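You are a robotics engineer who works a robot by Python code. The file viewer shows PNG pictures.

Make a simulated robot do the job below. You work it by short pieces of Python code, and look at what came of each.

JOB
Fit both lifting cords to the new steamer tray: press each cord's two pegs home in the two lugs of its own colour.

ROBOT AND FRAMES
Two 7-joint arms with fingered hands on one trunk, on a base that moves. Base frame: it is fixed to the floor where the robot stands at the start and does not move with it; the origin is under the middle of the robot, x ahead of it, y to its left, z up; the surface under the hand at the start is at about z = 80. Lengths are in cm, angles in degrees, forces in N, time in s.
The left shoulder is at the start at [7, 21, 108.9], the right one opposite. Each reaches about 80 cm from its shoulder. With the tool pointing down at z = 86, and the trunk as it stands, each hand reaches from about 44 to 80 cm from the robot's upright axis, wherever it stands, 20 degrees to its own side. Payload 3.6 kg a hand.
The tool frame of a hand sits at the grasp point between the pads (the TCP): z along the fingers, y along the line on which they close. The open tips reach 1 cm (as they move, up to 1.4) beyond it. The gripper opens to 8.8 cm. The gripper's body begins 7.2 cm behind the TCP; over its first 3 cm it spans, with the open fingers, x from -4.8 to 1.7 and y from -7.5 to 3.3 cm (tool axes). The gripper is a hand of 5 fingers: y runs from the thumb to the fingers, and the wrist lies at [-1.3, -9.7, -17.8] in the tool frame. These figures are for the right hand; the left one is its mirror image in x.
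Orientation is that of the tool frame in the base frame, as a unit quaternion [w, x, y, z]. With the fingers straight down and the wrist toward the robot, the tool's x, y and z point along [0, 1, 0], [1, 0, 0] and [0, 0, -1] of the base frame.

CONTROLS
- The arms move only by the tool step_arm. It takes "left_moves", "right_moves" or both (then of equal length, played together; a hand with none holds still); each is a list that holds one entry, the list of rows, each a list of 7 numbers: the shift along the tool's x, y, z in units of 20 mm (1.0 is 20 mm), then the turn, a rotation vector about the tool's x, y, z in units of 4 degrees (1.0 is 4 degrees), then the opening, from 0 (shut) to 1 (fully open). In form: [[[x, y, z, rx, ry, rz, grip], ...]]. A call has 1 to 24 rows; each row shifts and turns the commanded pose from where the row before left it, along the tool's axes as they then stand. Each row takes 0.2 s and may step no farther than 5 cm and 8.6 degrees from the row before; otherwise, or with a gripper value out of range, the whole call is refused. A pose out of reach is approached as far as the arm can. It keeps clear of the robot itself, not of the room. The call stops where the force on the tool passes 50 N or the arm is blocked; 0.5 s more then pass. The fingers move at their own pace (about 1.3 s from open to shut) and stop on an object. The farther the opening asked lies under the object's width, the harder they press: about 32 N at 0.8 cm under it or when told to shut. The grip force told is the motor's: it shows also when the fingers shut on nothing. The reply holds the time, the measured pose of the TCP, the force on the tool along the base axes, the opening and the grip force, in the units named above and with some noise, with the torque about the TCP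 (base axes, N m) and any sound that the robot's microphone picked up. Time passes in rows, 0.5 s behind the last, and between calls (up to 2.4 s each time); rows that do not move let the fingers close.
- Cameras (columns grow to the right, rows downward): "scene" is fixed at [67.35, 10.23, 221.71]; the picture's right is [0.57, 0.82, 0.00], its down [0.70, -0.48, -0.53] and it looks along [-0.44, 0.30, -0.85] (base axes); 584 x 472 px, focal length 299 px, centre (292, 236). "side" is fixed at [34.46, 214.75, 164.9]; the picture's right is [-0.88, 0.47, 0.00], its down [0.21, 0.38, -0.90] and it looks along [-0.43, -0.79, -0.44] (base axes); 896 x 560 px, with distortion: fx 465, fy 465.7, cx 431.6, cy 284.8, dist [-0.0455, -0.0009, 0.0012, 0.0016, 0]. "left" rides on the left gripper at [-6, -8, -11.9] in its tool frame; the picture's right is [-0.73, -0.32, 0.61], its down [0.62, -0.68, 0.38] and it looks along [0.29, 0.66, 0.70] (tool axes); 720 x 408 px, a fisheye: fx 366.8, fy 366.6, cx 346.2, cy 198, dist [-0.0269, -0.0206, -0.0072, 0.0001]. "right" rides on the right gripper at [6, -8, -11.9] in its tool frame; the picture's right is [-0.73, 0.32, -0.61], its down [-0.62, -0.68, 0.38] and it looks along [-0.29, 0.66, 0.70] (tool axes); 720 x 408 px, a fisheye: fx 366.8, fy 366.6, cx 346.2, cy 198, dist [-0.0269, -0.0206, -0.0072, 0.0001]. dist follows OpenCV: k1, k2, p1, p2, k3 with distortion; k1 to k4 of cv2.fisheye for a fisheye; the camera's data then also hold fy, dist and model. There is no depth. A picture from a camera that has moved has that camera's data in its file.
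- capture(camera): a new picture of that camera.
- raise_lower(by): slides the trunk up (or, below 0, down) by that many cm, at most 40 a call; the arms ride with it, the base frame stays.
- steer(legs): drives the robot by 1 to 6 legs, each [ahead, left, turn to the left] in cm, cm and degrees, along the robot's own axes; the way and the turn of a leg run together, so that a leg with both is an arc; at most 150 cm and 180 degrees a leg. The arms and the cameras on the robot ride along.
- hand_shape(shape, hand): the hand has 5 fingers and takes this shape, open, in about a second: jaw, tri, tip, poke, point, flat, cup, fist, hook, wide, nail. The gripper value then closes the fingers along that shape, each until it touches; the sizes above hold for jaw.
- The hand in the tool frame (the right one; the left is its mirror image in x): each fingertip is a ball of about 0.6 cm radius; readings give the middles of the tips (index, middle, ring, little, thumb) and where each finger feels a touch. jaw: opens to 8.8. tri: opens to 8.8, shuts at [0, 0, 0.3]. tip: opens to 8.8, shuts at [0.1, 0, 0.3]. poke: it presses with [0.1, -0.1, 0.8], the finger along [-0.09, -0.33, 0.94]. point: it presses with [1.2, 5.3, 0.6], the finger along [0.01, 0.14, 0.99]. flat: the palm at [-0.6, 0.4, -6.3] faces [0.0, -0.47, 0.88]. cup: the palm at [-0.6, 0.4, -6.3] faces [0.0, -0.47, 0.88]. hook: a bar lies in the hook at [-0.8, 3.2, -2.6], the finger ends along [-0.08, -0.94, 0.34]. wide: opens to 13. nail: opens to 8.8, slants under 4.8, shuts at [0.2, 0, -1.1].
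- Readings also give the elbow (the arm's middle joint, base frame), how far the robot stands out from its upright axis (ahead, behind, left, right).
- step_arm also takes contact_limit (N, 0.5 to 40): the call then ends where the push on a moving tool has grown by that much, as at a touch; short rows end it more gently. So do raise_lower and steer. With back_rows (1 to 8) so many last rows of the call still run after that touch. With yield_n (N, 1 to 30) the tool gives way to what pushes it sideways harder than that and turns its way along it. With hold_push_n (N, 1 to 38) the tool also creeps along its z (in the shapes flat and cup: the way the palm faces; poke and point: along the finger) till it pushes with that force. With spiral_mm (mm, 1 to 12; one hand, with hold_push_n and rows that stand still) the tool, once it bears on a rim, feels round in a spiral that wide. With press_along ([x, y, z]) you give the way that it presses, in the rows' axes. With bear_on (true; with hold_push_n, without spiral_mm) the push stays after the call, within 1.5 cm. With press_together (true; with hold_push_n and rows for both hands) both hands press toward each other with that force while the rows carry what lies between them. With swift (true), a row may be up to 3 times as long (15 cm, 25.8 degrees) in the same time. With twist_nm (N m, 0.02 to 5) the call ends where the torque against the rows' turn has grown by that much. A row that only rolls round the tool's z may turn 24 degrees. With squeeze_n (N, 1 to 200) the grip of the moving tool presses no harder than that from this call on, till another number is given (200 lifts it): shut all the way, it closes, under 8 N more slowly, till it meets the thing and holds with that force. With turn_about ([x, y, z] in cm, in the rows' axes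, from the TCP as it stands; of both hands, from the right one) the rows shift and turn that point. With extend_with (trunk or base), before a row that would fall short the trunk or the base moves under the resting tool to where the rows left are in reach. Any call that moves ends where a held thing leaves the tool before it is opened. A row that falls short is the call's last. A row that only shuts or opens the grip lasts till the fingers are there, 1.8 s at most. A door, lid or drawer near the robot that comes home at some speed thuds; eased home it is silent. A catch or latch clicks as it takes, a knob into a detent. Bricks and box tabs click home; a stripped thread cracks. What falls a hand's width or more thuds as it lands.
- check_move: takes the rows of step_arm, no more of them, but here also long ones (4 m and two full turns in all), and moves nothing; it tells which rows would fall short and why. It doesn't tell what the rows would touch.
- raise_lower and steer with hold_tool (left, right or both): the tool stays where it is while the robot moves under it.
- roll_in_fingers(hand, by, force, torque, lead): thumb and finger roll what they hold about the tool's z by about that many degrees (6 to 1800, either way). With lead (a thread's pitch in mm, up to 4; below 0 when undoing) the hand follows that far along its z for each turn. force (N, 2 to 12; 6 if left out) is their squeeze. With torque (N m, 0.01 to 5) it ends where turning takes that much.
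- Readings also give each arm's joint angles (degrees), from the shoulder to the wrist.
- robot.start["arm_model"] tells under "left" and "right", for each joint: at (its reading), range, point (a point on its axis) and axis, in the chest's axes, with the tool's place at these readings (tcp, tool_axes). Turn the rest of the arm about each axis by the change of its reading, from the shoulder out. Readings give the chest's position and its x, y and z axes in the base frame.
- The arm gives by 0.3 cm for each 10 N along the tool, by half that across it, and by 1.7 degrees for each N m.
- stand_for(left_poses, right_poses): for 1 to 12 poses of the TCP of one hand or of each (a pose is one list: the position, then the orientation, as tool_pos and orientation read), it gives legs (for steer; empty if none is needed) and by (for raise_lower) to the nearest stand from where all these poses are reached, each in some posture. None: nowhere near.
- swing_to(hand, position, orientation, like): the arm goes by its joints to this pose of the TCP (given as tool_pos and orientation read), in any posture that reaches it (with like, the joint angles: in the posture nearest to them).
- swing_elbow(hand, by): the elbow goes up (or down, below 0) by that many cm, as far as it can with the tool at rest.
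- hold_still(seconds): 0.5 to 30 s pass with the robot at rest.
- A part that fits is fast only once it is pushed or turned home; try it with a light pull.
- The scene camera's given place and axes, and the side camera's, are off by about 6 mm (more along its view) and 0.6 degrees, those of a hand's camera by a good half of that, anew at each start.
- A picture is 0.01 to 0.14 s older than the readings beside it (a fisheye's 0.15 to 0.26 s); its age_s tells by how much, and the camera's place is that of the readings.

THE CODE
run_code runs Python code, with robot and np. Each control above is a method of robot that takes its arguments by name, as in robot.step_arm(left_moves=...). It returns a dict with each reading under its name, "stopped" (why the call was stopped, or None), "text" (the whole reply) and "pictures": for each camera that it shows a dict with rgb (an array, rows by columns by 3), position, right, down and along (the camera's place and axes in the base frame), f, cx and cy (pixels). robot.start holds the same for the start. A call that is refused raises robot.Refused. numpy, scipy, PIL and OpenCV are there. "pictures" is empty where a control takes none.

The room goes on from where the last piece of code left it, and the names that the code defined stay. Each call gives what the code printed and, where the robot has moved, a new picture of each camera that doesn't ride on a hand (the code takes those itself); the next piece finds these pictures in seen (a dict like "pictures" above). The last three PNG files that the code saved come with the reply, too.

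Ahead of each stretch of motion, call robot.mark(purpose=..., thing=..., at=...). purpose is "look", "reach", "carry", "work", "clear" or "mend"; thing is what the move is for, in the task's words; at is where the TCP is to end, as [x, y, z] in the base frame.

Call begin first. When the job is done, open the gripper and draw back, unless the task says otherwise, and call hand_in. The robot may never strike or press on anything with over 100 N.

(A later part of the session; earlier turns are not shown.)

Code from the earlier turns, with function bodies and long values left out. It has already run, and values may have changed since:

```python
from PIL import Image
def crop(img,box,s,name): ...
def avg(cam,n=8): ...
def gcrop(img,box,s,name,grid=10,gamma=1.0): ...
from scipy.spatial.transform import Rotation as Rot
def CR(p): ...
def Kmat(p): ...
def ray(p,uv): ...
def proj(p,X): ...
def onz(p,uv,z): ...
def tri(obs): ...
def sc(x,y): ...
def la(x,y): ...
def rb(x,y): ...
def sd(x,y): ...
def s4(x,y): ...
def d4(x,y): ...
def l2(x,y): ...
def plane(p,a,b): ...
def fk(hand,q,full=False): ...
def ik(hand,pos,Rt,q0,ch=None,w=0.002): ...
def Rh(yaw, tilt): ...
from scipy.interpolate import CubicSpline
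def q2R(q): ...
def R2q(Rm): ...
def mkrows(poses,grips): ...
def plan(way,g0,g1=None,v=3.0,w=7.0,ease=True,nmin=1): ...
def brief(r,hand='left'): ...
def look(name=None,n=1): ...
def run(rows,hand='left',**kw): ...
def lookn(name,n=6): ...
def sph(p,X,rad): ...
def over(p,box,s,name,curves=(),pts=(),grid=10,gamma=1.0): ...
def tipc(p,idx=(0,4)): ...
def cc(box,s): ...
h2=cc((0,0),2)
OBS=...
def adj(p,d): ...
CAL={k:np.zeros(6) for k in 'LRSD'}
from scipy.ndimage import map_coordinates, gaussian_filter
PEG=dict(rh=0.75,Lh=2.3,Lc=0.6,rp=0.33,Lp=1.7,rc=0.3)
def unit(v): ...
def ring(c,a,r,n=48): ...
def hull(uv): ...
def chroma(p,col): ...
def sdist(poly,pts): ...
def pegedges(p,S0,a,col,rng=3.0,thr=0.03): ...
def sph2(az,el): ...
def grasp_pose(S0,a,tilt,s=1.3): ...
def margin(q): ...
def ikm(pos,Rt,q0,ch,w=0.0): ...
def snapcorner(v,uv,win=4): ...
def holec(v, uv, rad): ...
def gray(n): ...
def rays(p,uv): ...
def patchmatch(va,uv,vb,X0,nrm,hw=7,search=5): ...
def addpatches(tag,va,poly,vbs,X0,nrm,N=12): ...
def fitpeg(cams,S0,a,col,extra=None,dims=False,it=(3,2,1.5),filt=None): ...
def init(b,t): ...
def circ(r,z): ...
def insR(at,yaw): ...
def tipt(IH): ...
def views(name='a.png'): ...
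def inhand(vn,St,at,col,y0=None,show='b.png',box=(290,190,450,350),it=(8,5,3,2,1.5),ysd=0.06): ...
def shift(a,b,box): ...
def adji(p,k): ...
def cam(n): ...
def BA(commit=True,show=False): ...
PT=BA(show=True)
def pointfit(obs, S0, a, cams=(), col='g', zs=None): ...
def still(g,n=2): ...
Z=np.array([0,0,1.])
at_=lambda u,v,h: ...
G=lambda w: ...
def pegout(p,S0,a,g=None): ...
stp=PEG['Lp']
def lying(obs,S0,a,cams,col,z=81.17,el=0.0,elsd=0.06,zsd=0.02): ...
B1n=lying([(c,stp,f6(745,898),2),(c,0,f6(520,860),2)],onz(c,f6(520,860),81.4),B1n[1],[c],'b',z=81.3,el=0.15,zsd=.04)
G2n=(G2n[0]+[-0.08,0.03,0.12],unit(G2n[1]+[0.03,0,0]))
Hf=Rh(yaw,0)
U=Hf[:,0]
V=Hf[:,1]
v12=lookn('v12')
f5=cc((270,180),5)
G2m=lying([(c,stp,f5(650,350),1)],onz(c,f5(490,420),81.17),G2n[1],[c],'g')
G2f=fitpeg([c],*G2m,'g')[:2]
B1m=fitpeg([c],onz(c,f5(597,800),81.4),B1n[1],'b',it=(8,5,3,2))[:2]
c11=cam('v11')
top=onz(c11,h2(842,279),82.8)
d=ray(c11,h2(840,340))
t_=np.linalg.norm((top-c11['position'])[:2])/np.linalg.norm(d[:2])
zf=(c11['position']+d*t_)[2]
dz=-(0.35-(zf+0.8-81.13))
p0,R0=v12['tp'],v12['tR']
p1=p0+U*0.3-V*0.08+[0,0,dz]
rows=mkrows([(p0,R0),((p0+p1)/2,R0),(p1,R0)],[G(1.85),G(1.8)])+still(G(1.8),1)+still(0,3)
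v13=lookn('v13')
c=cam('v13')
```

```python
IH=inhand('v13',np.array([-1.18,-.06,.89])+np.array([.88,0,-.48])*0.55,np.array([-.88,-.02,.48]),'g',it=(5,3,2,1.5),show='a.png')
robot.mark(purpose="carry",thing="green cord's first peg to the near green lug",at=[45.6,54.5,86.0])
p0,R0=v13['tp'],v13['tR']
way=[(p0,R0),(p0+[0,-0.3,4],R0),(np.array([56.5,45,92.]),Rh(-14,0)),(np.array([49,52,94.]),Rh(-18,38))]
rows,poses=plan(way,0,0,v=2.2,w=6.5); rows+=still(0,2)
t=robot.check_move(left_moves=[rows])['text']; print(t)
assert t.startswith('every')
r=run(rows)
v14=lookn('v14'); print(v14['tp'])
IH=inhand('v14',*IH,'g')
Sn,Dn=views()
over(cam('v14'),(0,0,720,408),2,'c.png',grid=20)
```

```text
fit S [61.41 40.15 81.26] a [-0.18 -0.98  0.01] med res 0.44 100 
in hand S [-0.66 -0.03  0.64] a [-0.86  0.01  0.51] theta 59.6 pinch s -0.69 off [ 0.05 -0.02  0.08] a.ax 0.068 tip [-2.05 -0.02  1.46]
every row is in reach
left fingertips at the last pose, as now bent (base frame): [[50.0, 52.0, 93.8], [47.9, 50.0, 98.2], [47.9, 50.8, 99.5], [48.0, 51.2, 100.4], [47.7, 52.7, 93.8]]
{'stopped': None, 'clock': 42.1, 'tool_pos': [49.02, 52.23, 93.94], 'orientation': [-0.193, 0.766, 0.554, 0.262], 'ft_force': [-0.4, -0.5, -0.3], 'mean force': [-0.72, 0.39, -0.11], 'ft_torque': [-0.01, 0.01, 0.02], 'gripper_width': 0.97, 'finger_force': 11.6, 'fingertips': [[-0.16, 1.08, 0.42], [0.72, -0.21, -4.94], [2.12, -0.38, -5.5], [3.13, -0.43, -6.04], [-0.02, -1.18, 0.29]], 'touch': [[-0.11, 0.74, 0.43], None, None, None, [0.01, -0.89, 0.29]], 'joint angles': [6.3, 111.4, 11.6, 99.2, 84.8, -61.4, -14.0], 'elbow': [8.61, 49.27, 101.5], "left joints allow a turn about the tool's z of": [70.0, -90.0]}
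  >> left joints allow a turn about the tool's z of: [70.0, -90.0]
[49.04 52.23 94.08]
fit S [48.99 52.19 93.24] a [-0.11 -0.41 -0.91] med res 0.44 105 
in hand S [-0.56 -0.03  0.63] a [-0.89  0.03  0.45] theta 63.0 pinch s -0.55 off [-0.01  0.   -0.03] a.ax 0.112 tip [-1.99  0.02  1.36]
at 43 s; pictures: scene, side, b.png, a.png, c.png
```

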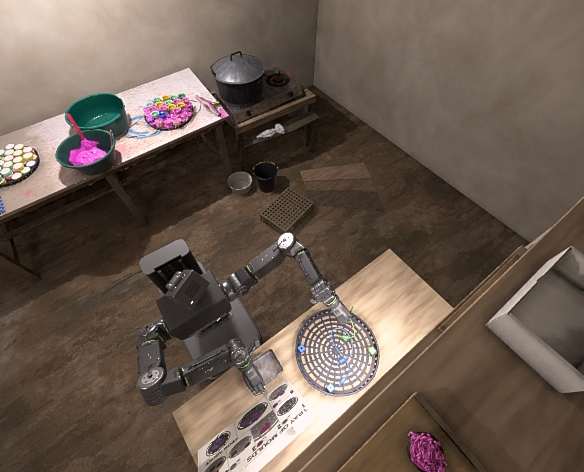

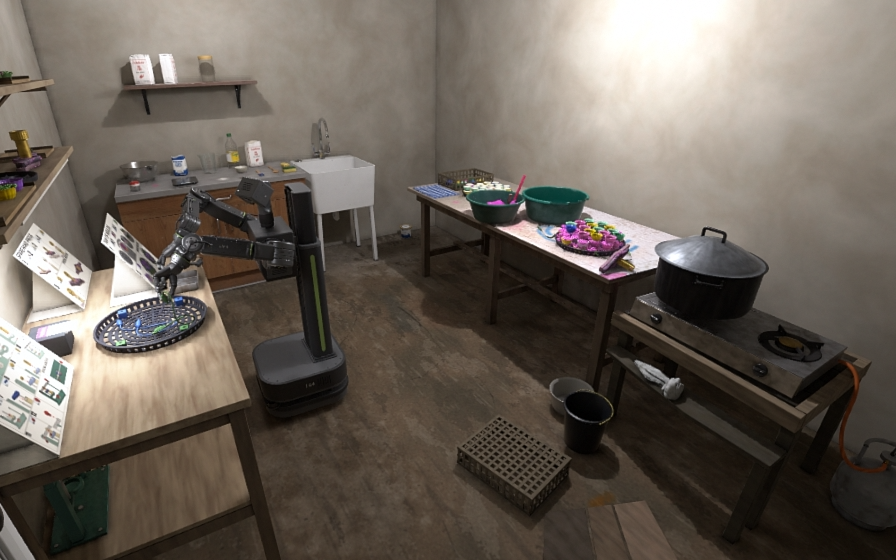

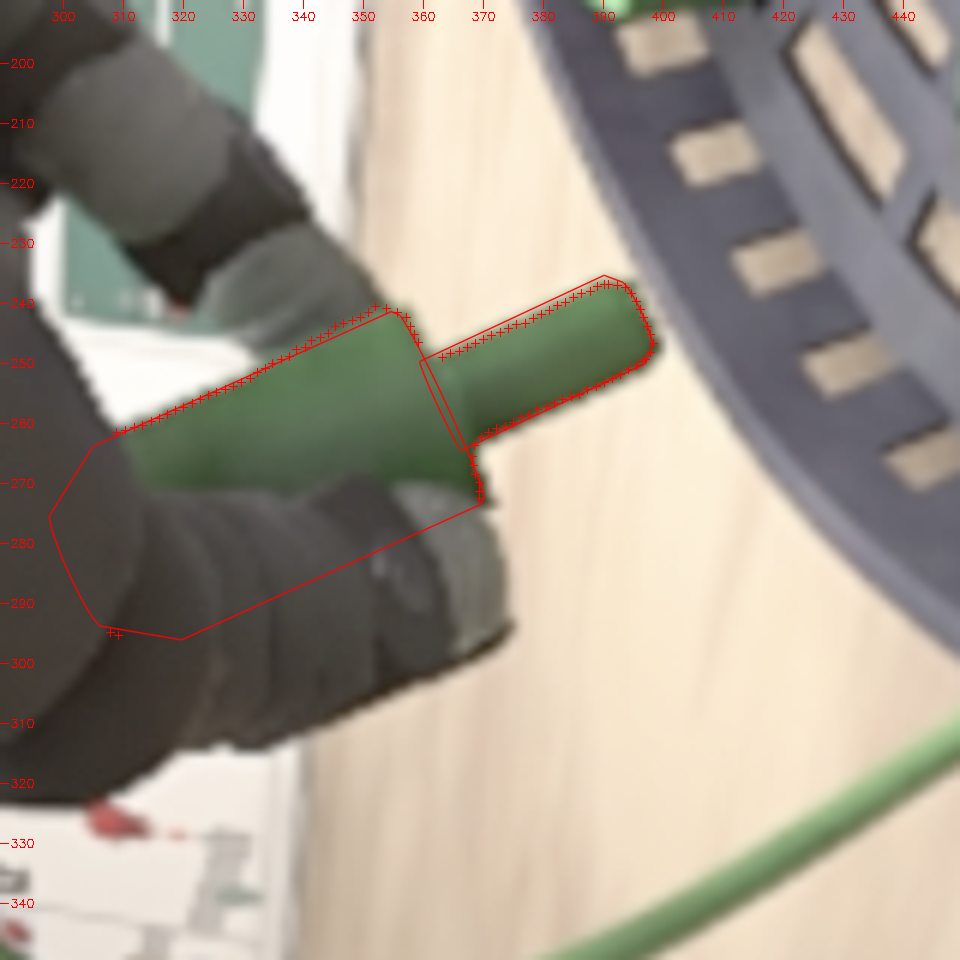

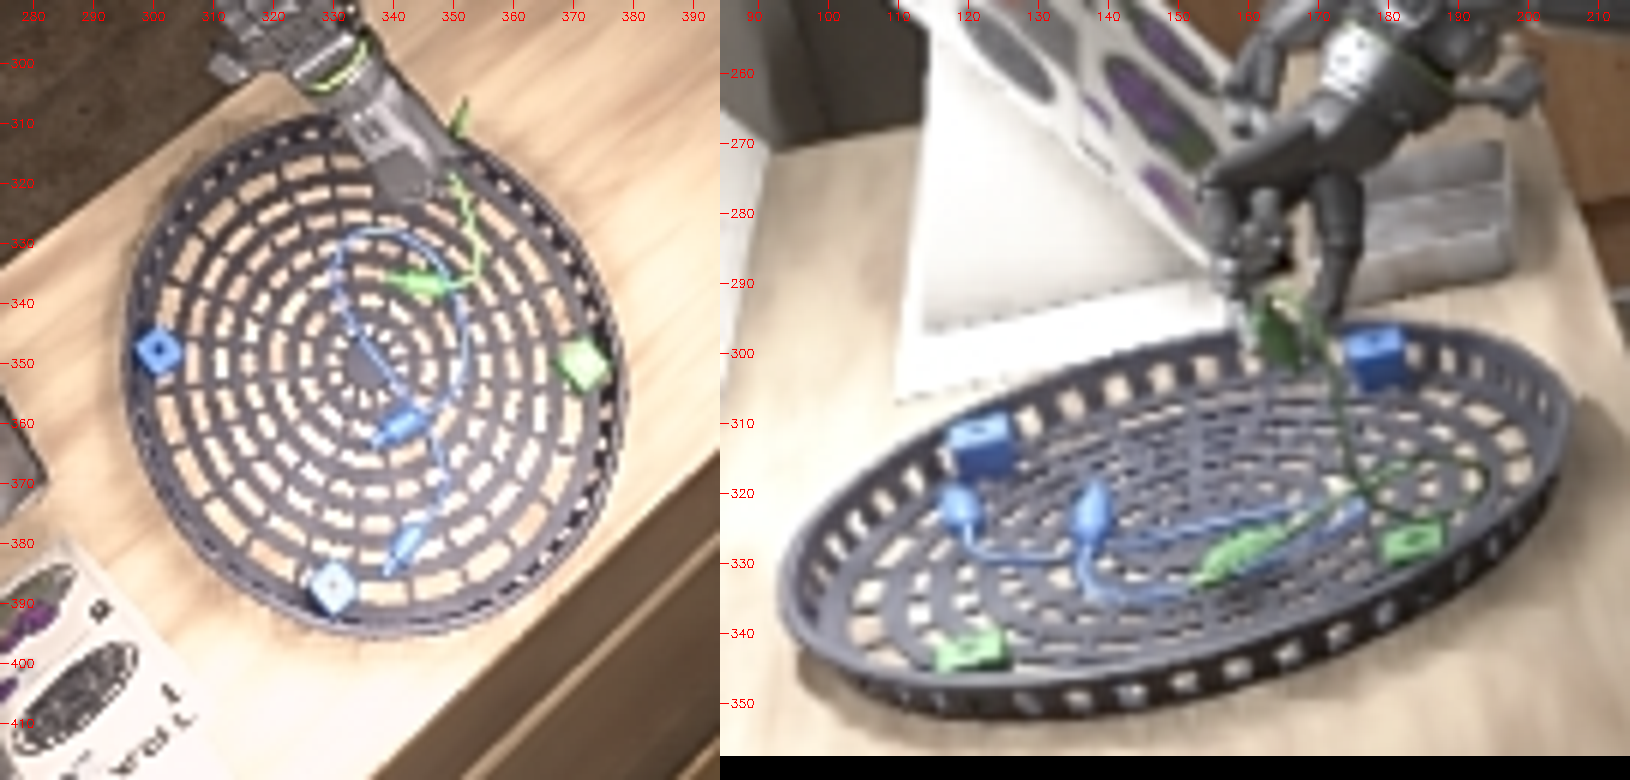

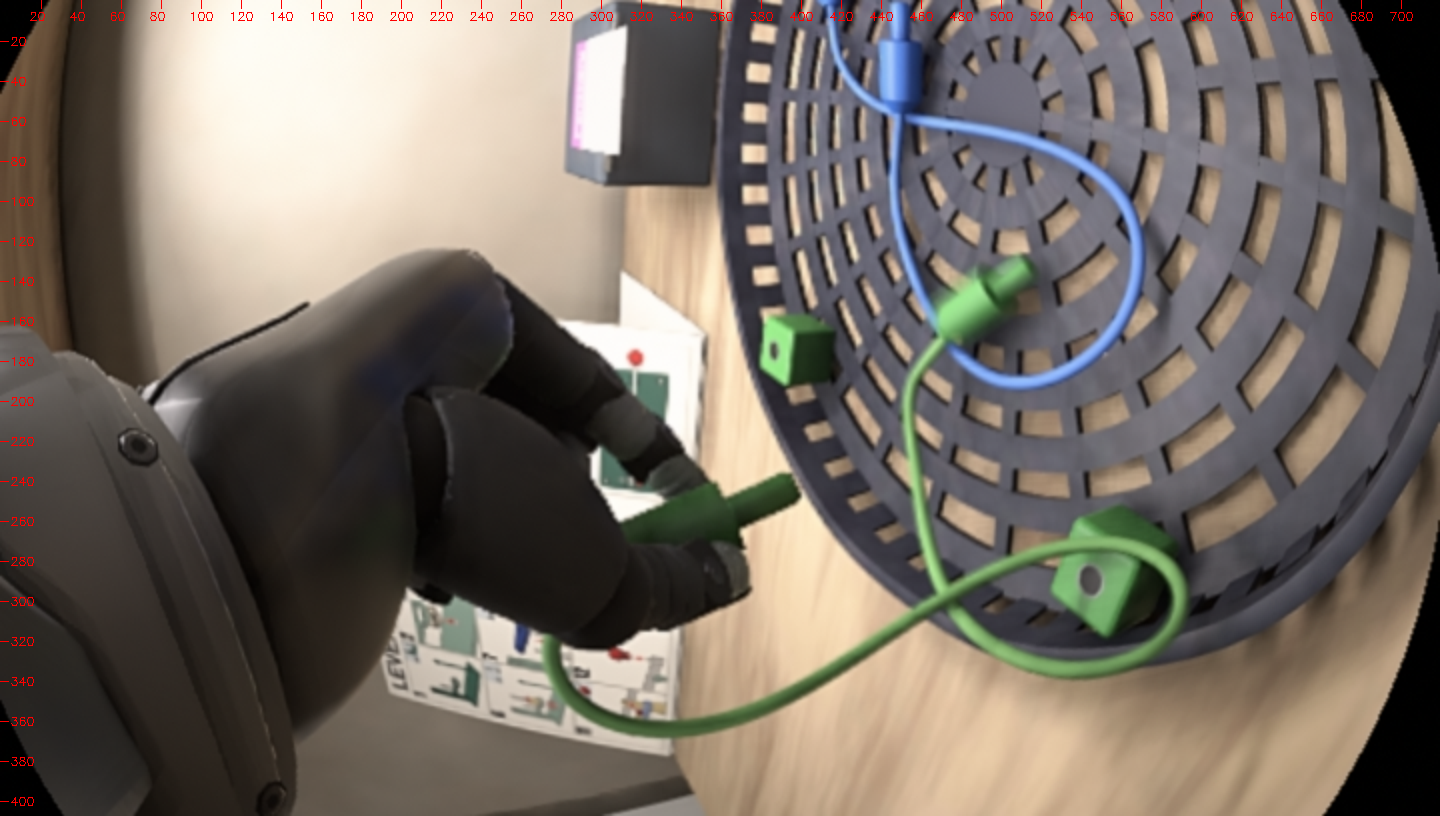

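```python
v14=lookn('v14'); c=cam('v14'); Sn=adj(avg('scene',10),CAL['S']); Dn=adj(avg('side',10),CAL['D'])
def trace(c,pts,others,col,drange=(6,32)):
    pts=np.array(pts,float); s=np.r_[0,np.cumsum(np.linalg.norm(np.diff(pts,axis=0),axis=1))]
    uv=CubicSpline(s,pts)(np.arange(0,s[-1],7)); ds=np.arange(*drange,0.15); Rs=np.array([ray(c,u) for u in uv])
    X=c['position']+Rs[:,None]*ds[None,:,None]; sc_=np.zeros(X.shape[:2])
    for p in others:
        im=p['rgb'].astype(float); g=(im[...,1]-(im[...,0]+im[...,2])/2)/(im.sum(2)/3+20) if col=='g' else (im[...,2]-im[...,0])/(im.sum(2)/3+20)-0.2
        u=proj(p,X.reshape(-1,3)); sc_+=np.clip(map_coordinates(g,[u[:,1],u[:,0]],order=1),0,0.15).reshape(sc_.shape)/0.15
    sc_[X[...,2]<80.3]=-5
    T=0.6*((ds[:,None]-ds[None])/0.7)**2; acc=sc_[0].copy(); bp=[]
    for i in range(1,len(uv)):
        m=acc[None]-T; bp.append(m.argmax(1)); acc=m.max(1)+sc_[i]
    j=[acc.argmax()]
    for b in bp[::-1]: j.append(b[j[-1]])
    return X[np.arange(len(uv)),j[::-1]]
pts=[h2(*u) for u in[(552,650),(565,692),(620,724),(690,728),(780,702),(870,648),(945,596),(1030,556),(1100,543),(1160,560),(1182,600),(1160,645),(1090,671),(1020,660),(970,628),(935,570),(915,490),(908,410),(920,368),(943,340)]]
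Cg=trace(c,pts,[Sn,Dn],'g'); print(Cg[::4].round(1).tolist(), np.linalg.norm(np.diff(Cg,axis=0),axis=1).sum())
i1=over(Sn,(325,295,375,345),14,'a.png',[proj(Sn,Cg)]); i2=over(Dn,(148,288,198,338),14,'a.png',[proj(Dn,Cg)],gamma=.7)
Image.fromarray(np.hstack([i1,i2])).save('a.png')
IH=inhand('v14',*IH,'g')
print(holec('v14',h2(1090,581),10),proj(c,PT['Gnear']))
over(c,(440,100,600,350),4,'c.png',pts=[proj(c,PT['Gnear'])])
```

```text
[[48.4, 54.7, 97.4], [47.7, 55.7, 97.1], [47.3, 56.4, 96.1], [47.1, 56.9, 94.7], [47.1, 57.1, 93.3], [47.1, 56.9, 91.8], [47.3, 56.6, 90.3], [47.6, 56.3, 88.7], [47.6, 55.5, 87.4], [47.3, 54.6, 86.2], [46.8, 54.0, 84.8], [46.2, 53.6, 83.2], [44.6, 52.9, 82.7], [42.7, 52.8, 83.2], [42.1, 53.7, 84.1], [42.9, 55.2, 84.3], [44.4, 56.4, 84.6], [46.0, 56.8, 85.2], [47.1, 55.8, 86.5], [49.2, 55.8, 85.8], [51.4, 55.5, 84.9], [53.4, 54.6, 84.0], [55.0, 53.4, 83.2], [55.3, 51.6, 82.4]] 41.94086991807202
fit S [48.98 52.19 93.24] a [-0.12 -0.42 -0.9 ] med res 0.44 103 
in hand S [-0.57 -0.03  0.63] a [-0.9   0.02  0.44] theta 63.7 pinch s -0.55 off [-0.01 -0.   -0.03] a.ax 0.103 tip [-2.01  0.    1.34]
[545.29 289.15] [545.02 288.6 ]
at 43 s; pictures: a.png, b.png, c.png
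```

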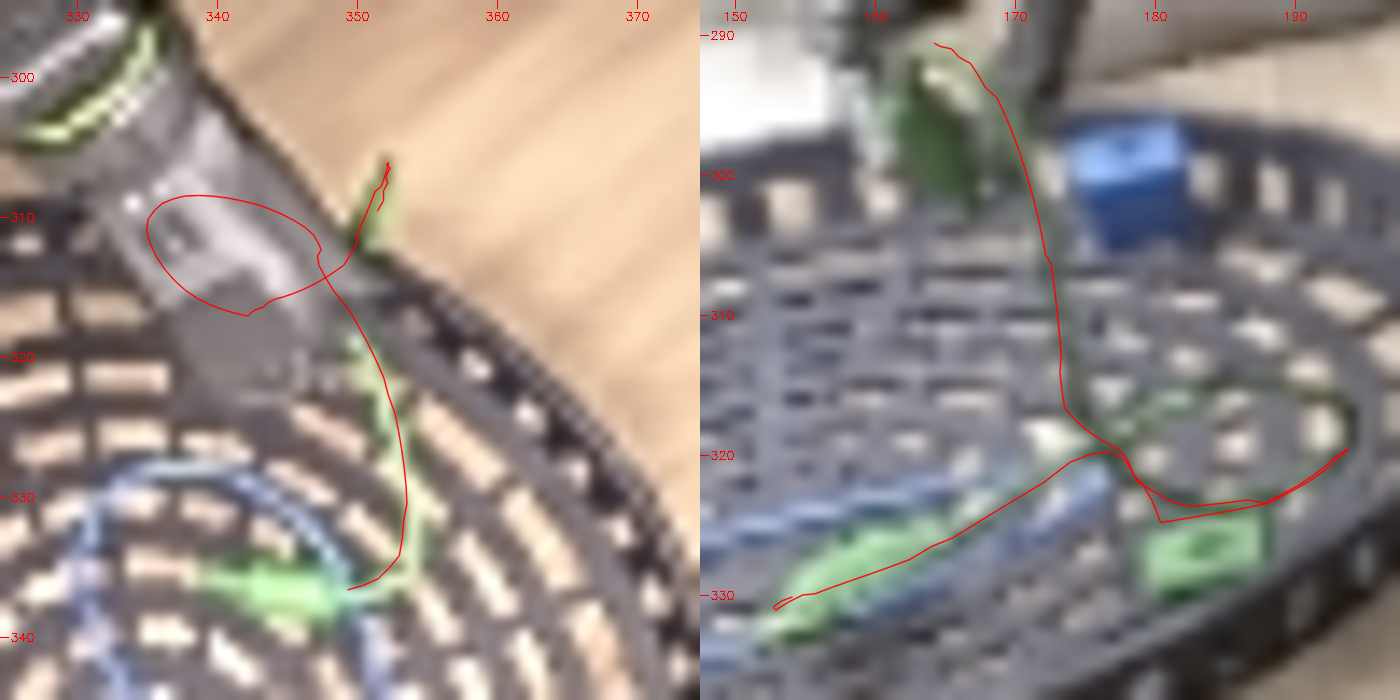

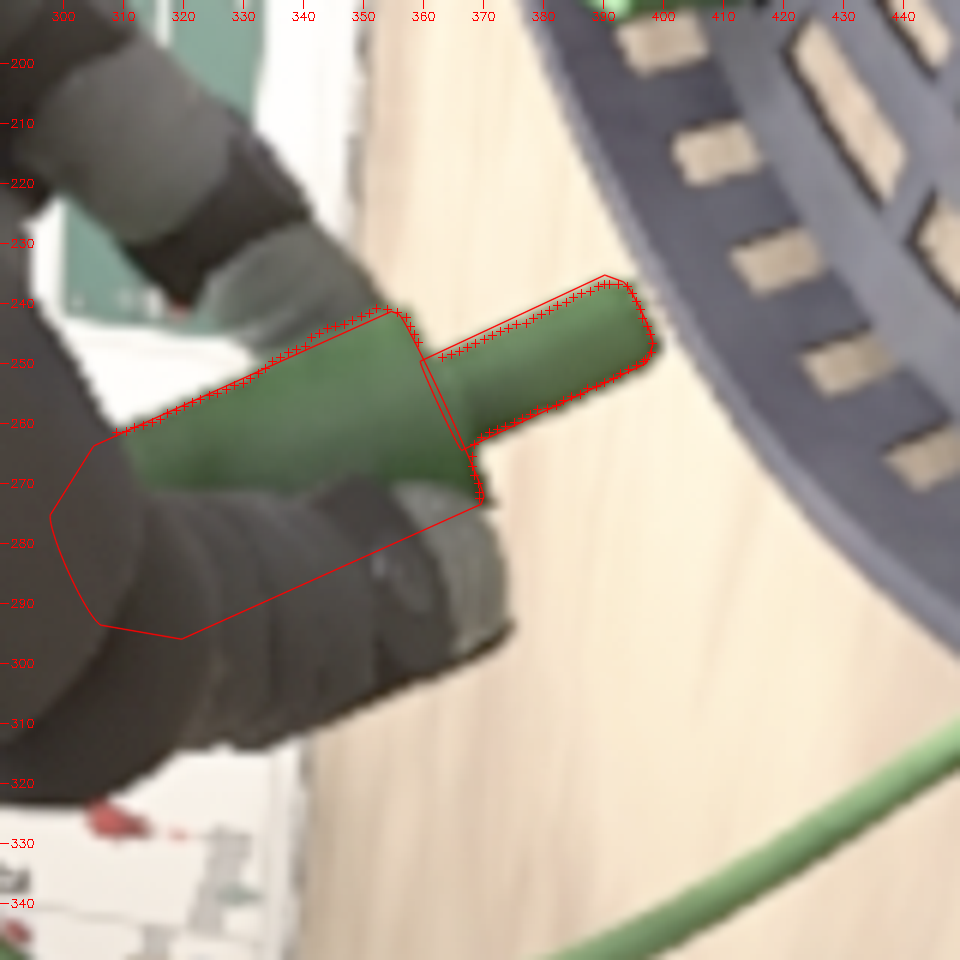

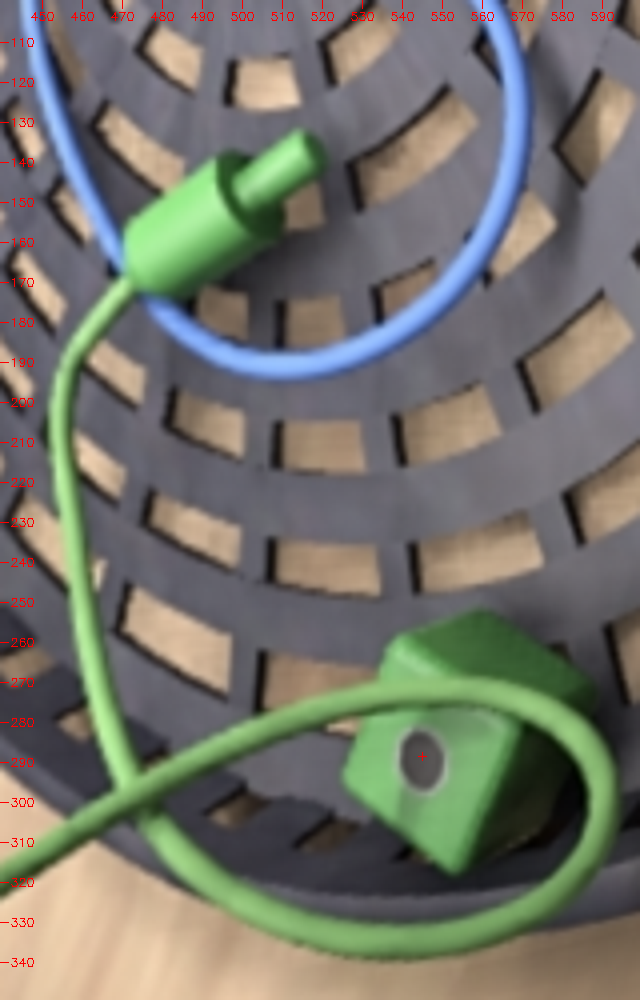

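```python
OBS['Gnear']['v14']=holec('v14',h2(1090,578),9.5); OBS['Gfar']['v14']=holec('v14',h2(774,350),5); print(OBS['Gfar']['v14'],proj(c,PT['Gfar']))
def insR(at,yaw):
    R0=Rh(yaw,np.degrees(np.arctan2(-at[0],at[2]))); b=R0@at; ax=np.cross(b,[0,0,-1.]); ang=np.arcsin(np.linalg.norm(ax))
    return Rot.from_rotvec(unit(ax+1e-9)*ang).as_matrix()@R0
a61=np.array([-np.sin(np.radians(61)),0,np.cos(np.radians(61))])
Ri=insR(a61,-17)
ph=PT['Gfar']+[0,0,1.3]-Ri@tipt(IH)
robot.mark(purpose="carry",thing="green cord's first peg to the far green lug",at=[float(x) for x in ph])
way=[(v14['tp'],v14['tR']),(np.array([58,53.5,94.]),Rh(-17,52)),(ph+[-0.3,0,3.5],Ri),(ph,Ri)]
rows,poses=plan(way,0,0,v=2.2,w=6); rows+=still(0,2)
rows2,_=plan([(ph,Ri),(ph-[0,0,3.2],Ri)],0)
t=robot.check_move(left_moves=[rows+rows2])['text']; print(t)
assert t.startswith('every')
r=run(rows)
v15=lookn('v15'); print(ph,v15['tp'])
def hover(vn,lug,col):
    global IH
    IH=inhand(vn,*IH,col,show=None)
    c=cam(vn); Sw=c['tp']+c['tR']@IH[0]; aw=c['tR']@IH[1]; tip=Sw+aw*PEG['Lp']; print('tip',tip,'axis',aw.round(3),'tip-hole',tip-PT[lug])
    over(c,(300,180,500,320),6,'b.png',pegout(c,Sw,aw)+[proj(c,ring(PT[lug],np.array([0,0,1.]),0.5))],gamma=0.7)
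    Dn=adj(avg('side',8),CAL['D']); Sn=adj(avg('scene',8),CAL['S']); u=proj(Dn,PT[lug]).astype(int)
    i1=over(Dn,(u[0]-20,u[1]-28,u[0]+20,u[1]+12),18,'c.png',pegout(Dn,Sw,aw),[proj(Dn,PT[lug])],gamma=0.7)
    i2=over(Sn,(275,290,395,410),6,'c.png'); Image.fromarray(np.hstack([i1,i2])).save('c.png')
    over(c,(0,0,720,408),2,'a.png',grid=20)
    return tip,aw
tip,aw=hover('v15','Gfar','g')
```

```text
[386.7  174.88] [387.38 174.32]
every row is in reach
left fingertips at the last pose, as now bent (base frame): [[66.2, 55.0, 83.1], [63.7, 51.3, 86.4], [63.6, 51.5, 87.9], [63.6, 51.5, 89.0], [64.0, 55.6, 83.2]]
{'stopped': None, 'clock': 45.8, 'tool_pos': [65.07, 55.02, 86.5], 'orientation': [-0.302, 0.693, 0.512, 0.408], 'ft_force': [1.1, -0.1, 0.3], 'mean force': [-0.19, 0.04, 0.03], 'ft_torque': [0.01, 0.03, 0.0], 'gripper_width': 0.96, 'finger_force': 12.2, 'fingertips': [[-0.16, 1.08, 0.42], [0.72, -0.21, -4.94], [2.12, -0.38, -5.5], [3.13, -0.43, -6.04], [-0.02, -1.18, 0.29]], 'touch': [[-0.07, 0.79, 0.42], None, None, None, [0.01, -0.93, 0.3]], 'joint angles': [-40.7, 130.9, 21.7, 78.3, 51.9, -35.5, 15.5], 'elbow': [22.81, 43.52, 103.48], "left joints allow a turn about the tool's z of": [10.0, -70.0]}
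  >> left joints allow a turn about the tool's z of: [10.0, -70.0]
[65.2  55.14 86.54] [65.19 55.01 86.47]
fit S [65.17 55.24 85.68] a [-0.12 -0.15 -0.98] med res 0.25 80 
in hand S [-0.59 -0.09  0.57] a [-0.95 -0.07  0.32] theta 71.4 pinch s -0.54 off [-0.02  0.01 -0.04] a.ax 0.012 tip [-2.11 -0.2   1.08]
tip [64.98 54.99 84.1 ] axis [-0.12 -0.15 -0.98] tip-hole [-0.27 -0.33  1.26]
at 46 s; pictures: scene, side, b.png, c.png, a.png
```

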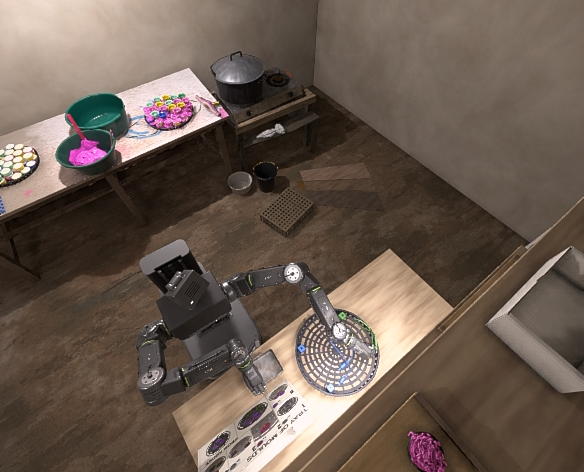

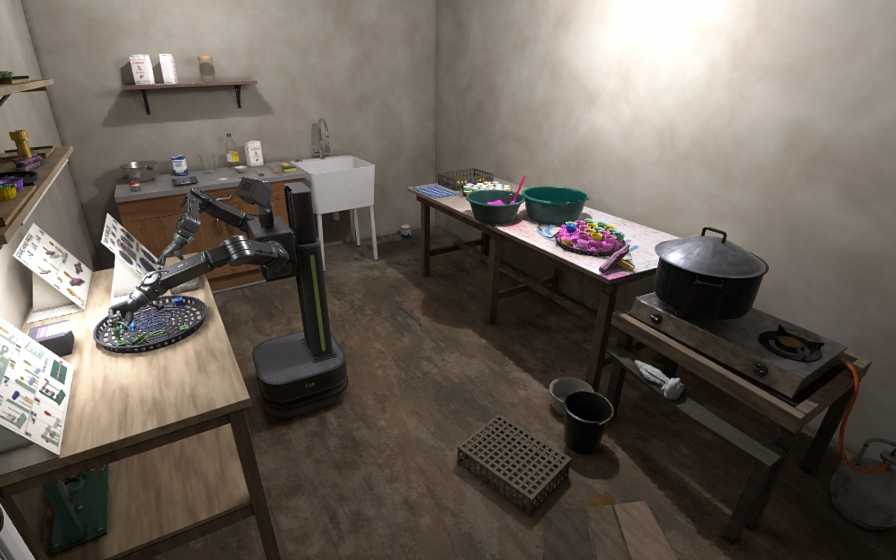

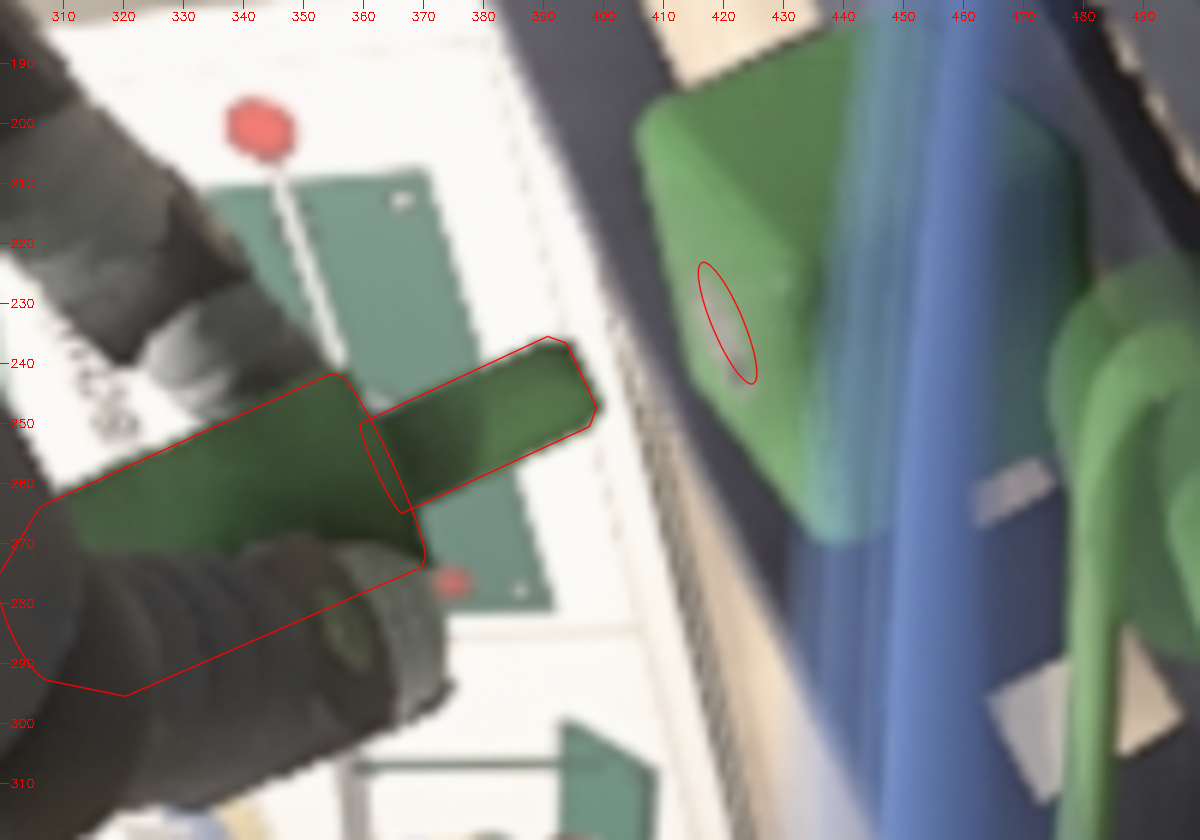

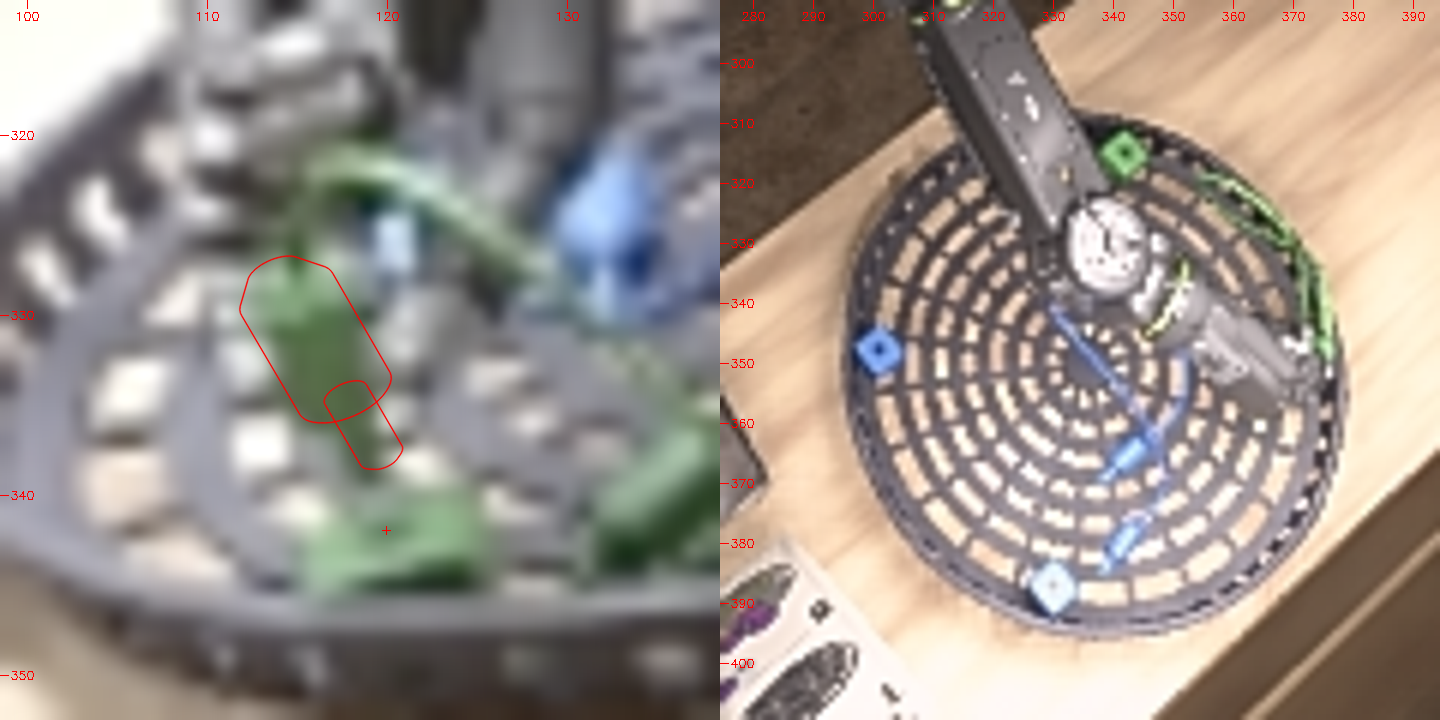

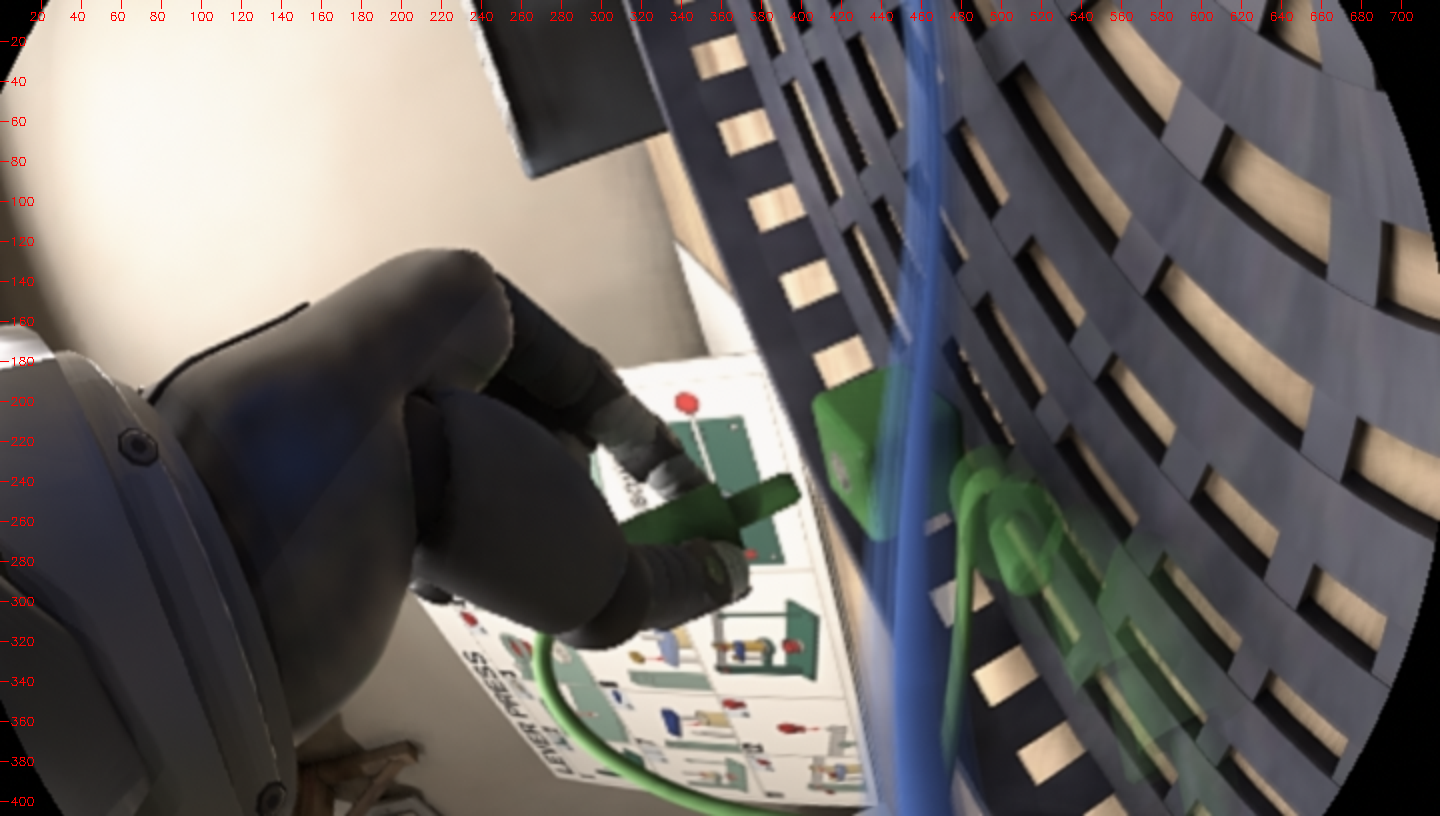

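```python
v15=lookn('v15'); print(v15['tp'])
IH=(np.array([-0.565,-0.03,0.63]),unit([-0.895,0.02,0.445]))
c=cam('v15'); Sw=c['tp']+c['tR']@IH[0]; aw=c['tR']@IH[1]; tip=Sw+aw*PEG['Lp']; print(tip-PT['Gfar'],aw)
over(c,(340,185,460,285),10,'b.png',pegout(c,Sw,aw),[proj(c,PT['Gfar'])],gamma=0.7)
Dn=adj(avg('side',16),CAL['D']); over(Dn,(104,320,164,352),24,'c.png',pegout(Dn,Sw,aw),[proj(Dn,PT['Gfar'])],gamma=0.8)
over(c,(0,0,720,408),2,'a.png',grid=20)
```

```text
[65.19 55.02 86.46]
[-0.   -0.11  1.22] [ 0.01 -0.05 -1.  ]
at 46 s; pictures: b.png, c.png, a.png
```

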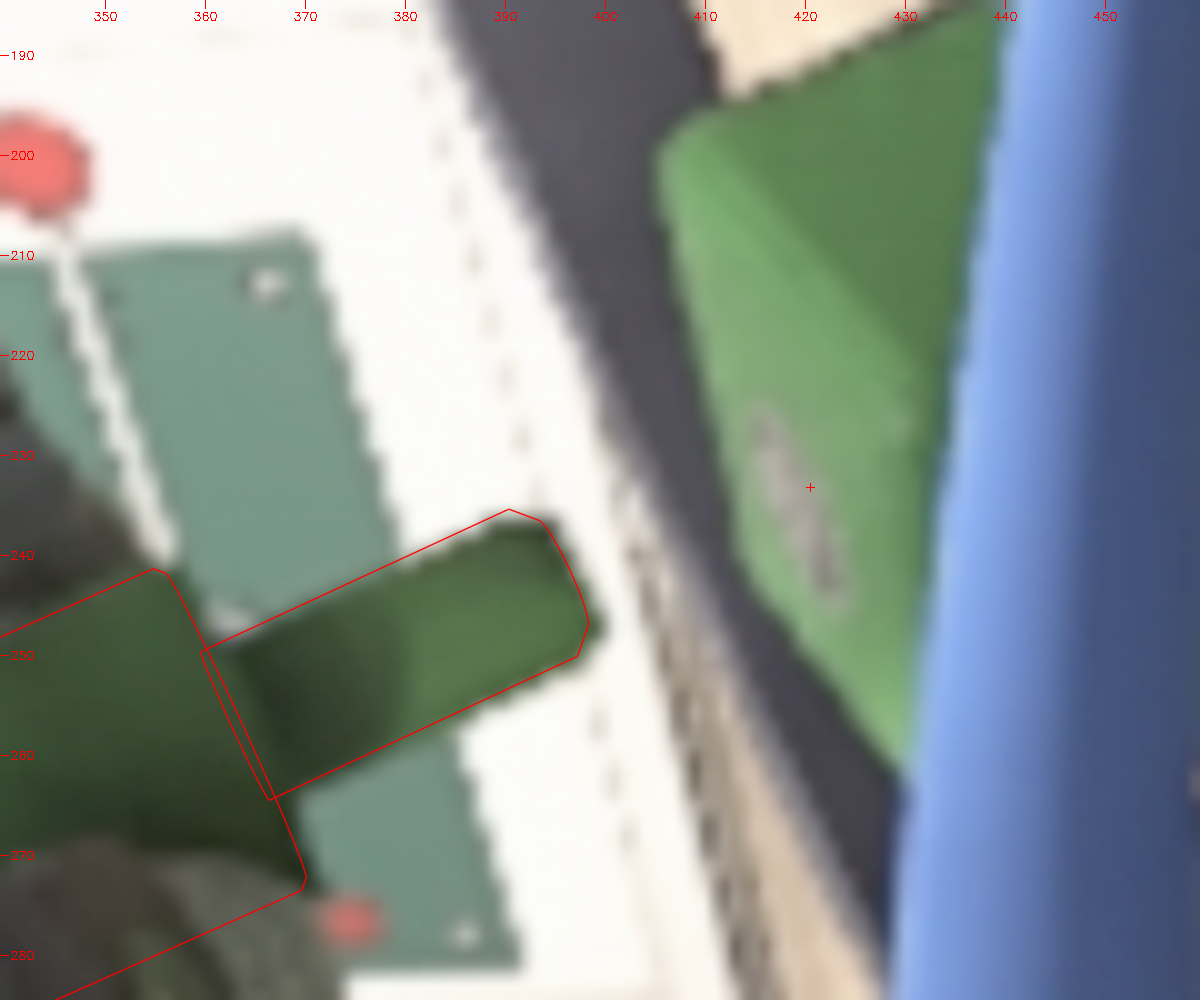

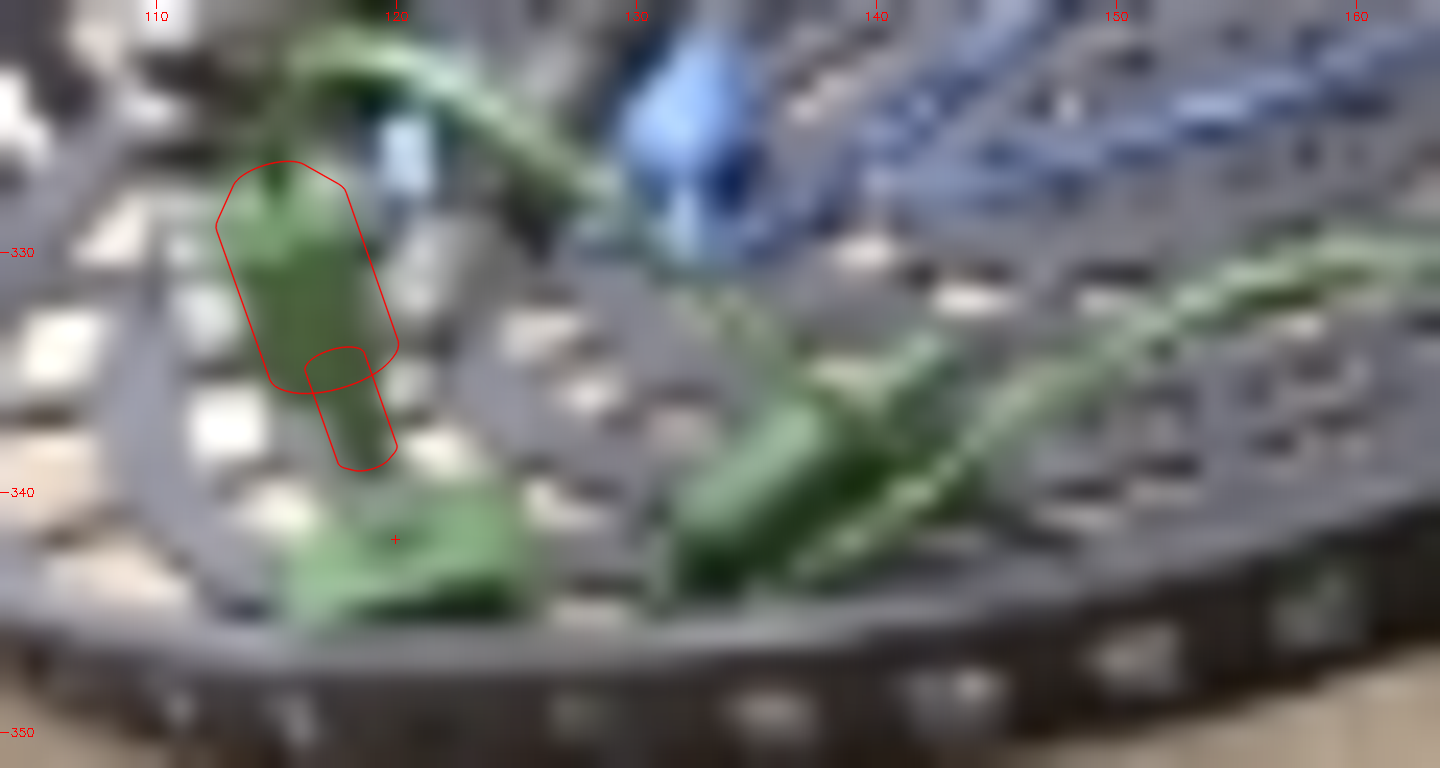

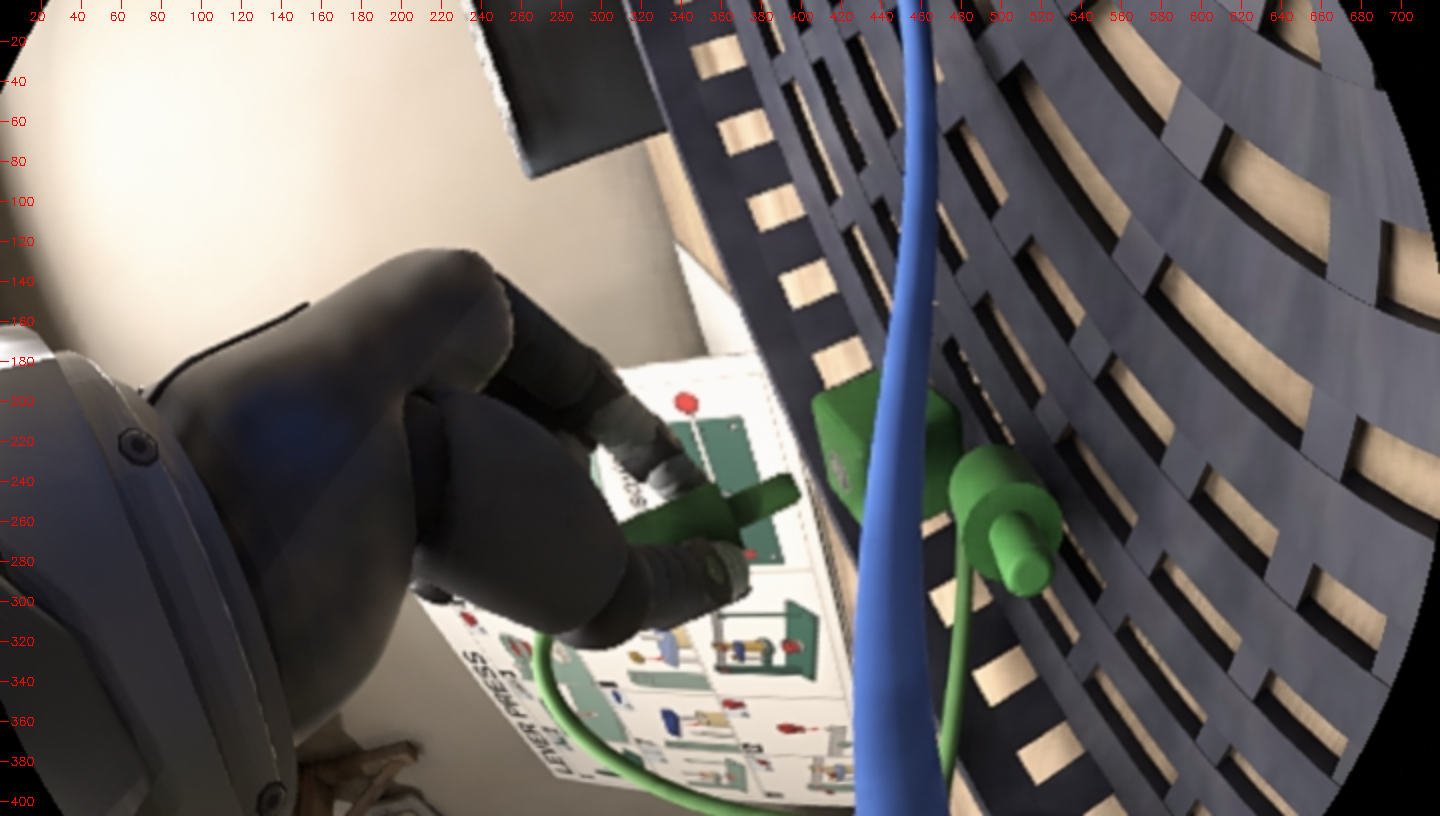

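```python
robot.mark(purpose="work",thing="press the green peg home in the far green lug",at=[65.15,55.12,83.6])
p0,R0=v15['tp'],v15['tR']; dxy=np.array([-0.05,0.10,0])
poses=[(p0,R0)]+[(p0+dxy*min(1,z/0.7)-Z*z,R0) for z in(0.4,0.8,1.1,1.35,1.6,1.85,2.1,2.35,2.6,2.85)]
r=run(mkrows(poses,[0]*10)+still(0,2),contact_limit=5)
v16=lookn('v16'); print(v16['tp'],v16['tp']-p0)
def seatview(vn,lug,col,fit=True):
    c=cam(vn); Sw=c['tp']+c['tR']@IH[0]; aw=c['tR']@IH[1]; print('shoulder over lug if unslipped',Sw-PT[lug])
    over(c,(300,195,440,315),9,'b.png',pegout(c,Sw,aw),[proj(c,PT[lug])],gamma=0.6)
    Dn=adj(avg('side',8),CAL['D']); u=proj(Dn,PT[lug]).astype(int)
    over(Dn,(u[0]-20,u[1]-24,u[0]+30,u[1]+10),20,'c.png',pegout(Dn,PT[lug],-Z),gamma=0.7)
seatview('v16','Gfar','g')
```

```text
{'stopped': "stopped in row 9 (left hand): the force on the tool changed by as much as was asked; the commanded pose now lies on the row's line, as far along as the tool got", 'clock': 48.7, 'tool_pos': [65.08, 55.09, 84.92], 'orientation': [-0.302, 0.693, 0.512, 0.408], 'ft_force': [1.0, 0.2, 0.4], 'ft_torque': [0.01, -0.01, -0.01], 'gripper_width': 0.99, 'finger_force': 12.4, 'fingertips': [[-0.16, 1.08, 0.42], [0.72, -0.21, -4.94], [2.12, -0.38, -5.5], [3.13, -0.43, -6.04], [-0.03, -1.17, 0.28]], 'touch': [[-0.05, 0.77, 0.45], None, None, None, [-0.02, -0.72, 0.19]], 'joint angles': [-42.7, 130.1, 22.2, 79.0, 48.2, -35.5, 18.8], 'elbow': [23.13, 43.82, 102.29], "left joints allow a turn about the tool's z of": [10.0, -70.0]}
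  >> left joints allow a turn about the tool's z of: [10.0, -70.0]
  >> stopped in row 9 (left hand): the force on the tool changed by as much as was asked; the commanded pose now lies on the row's line, as far along as the tool got
[65.19 55.   84.89] [-0.   -0.02 -1.57]
shoulder over lug if unslipped [-0.01 -0.05  1.26]
at 49 s; pictures: scene, side, b.png, c.png
```

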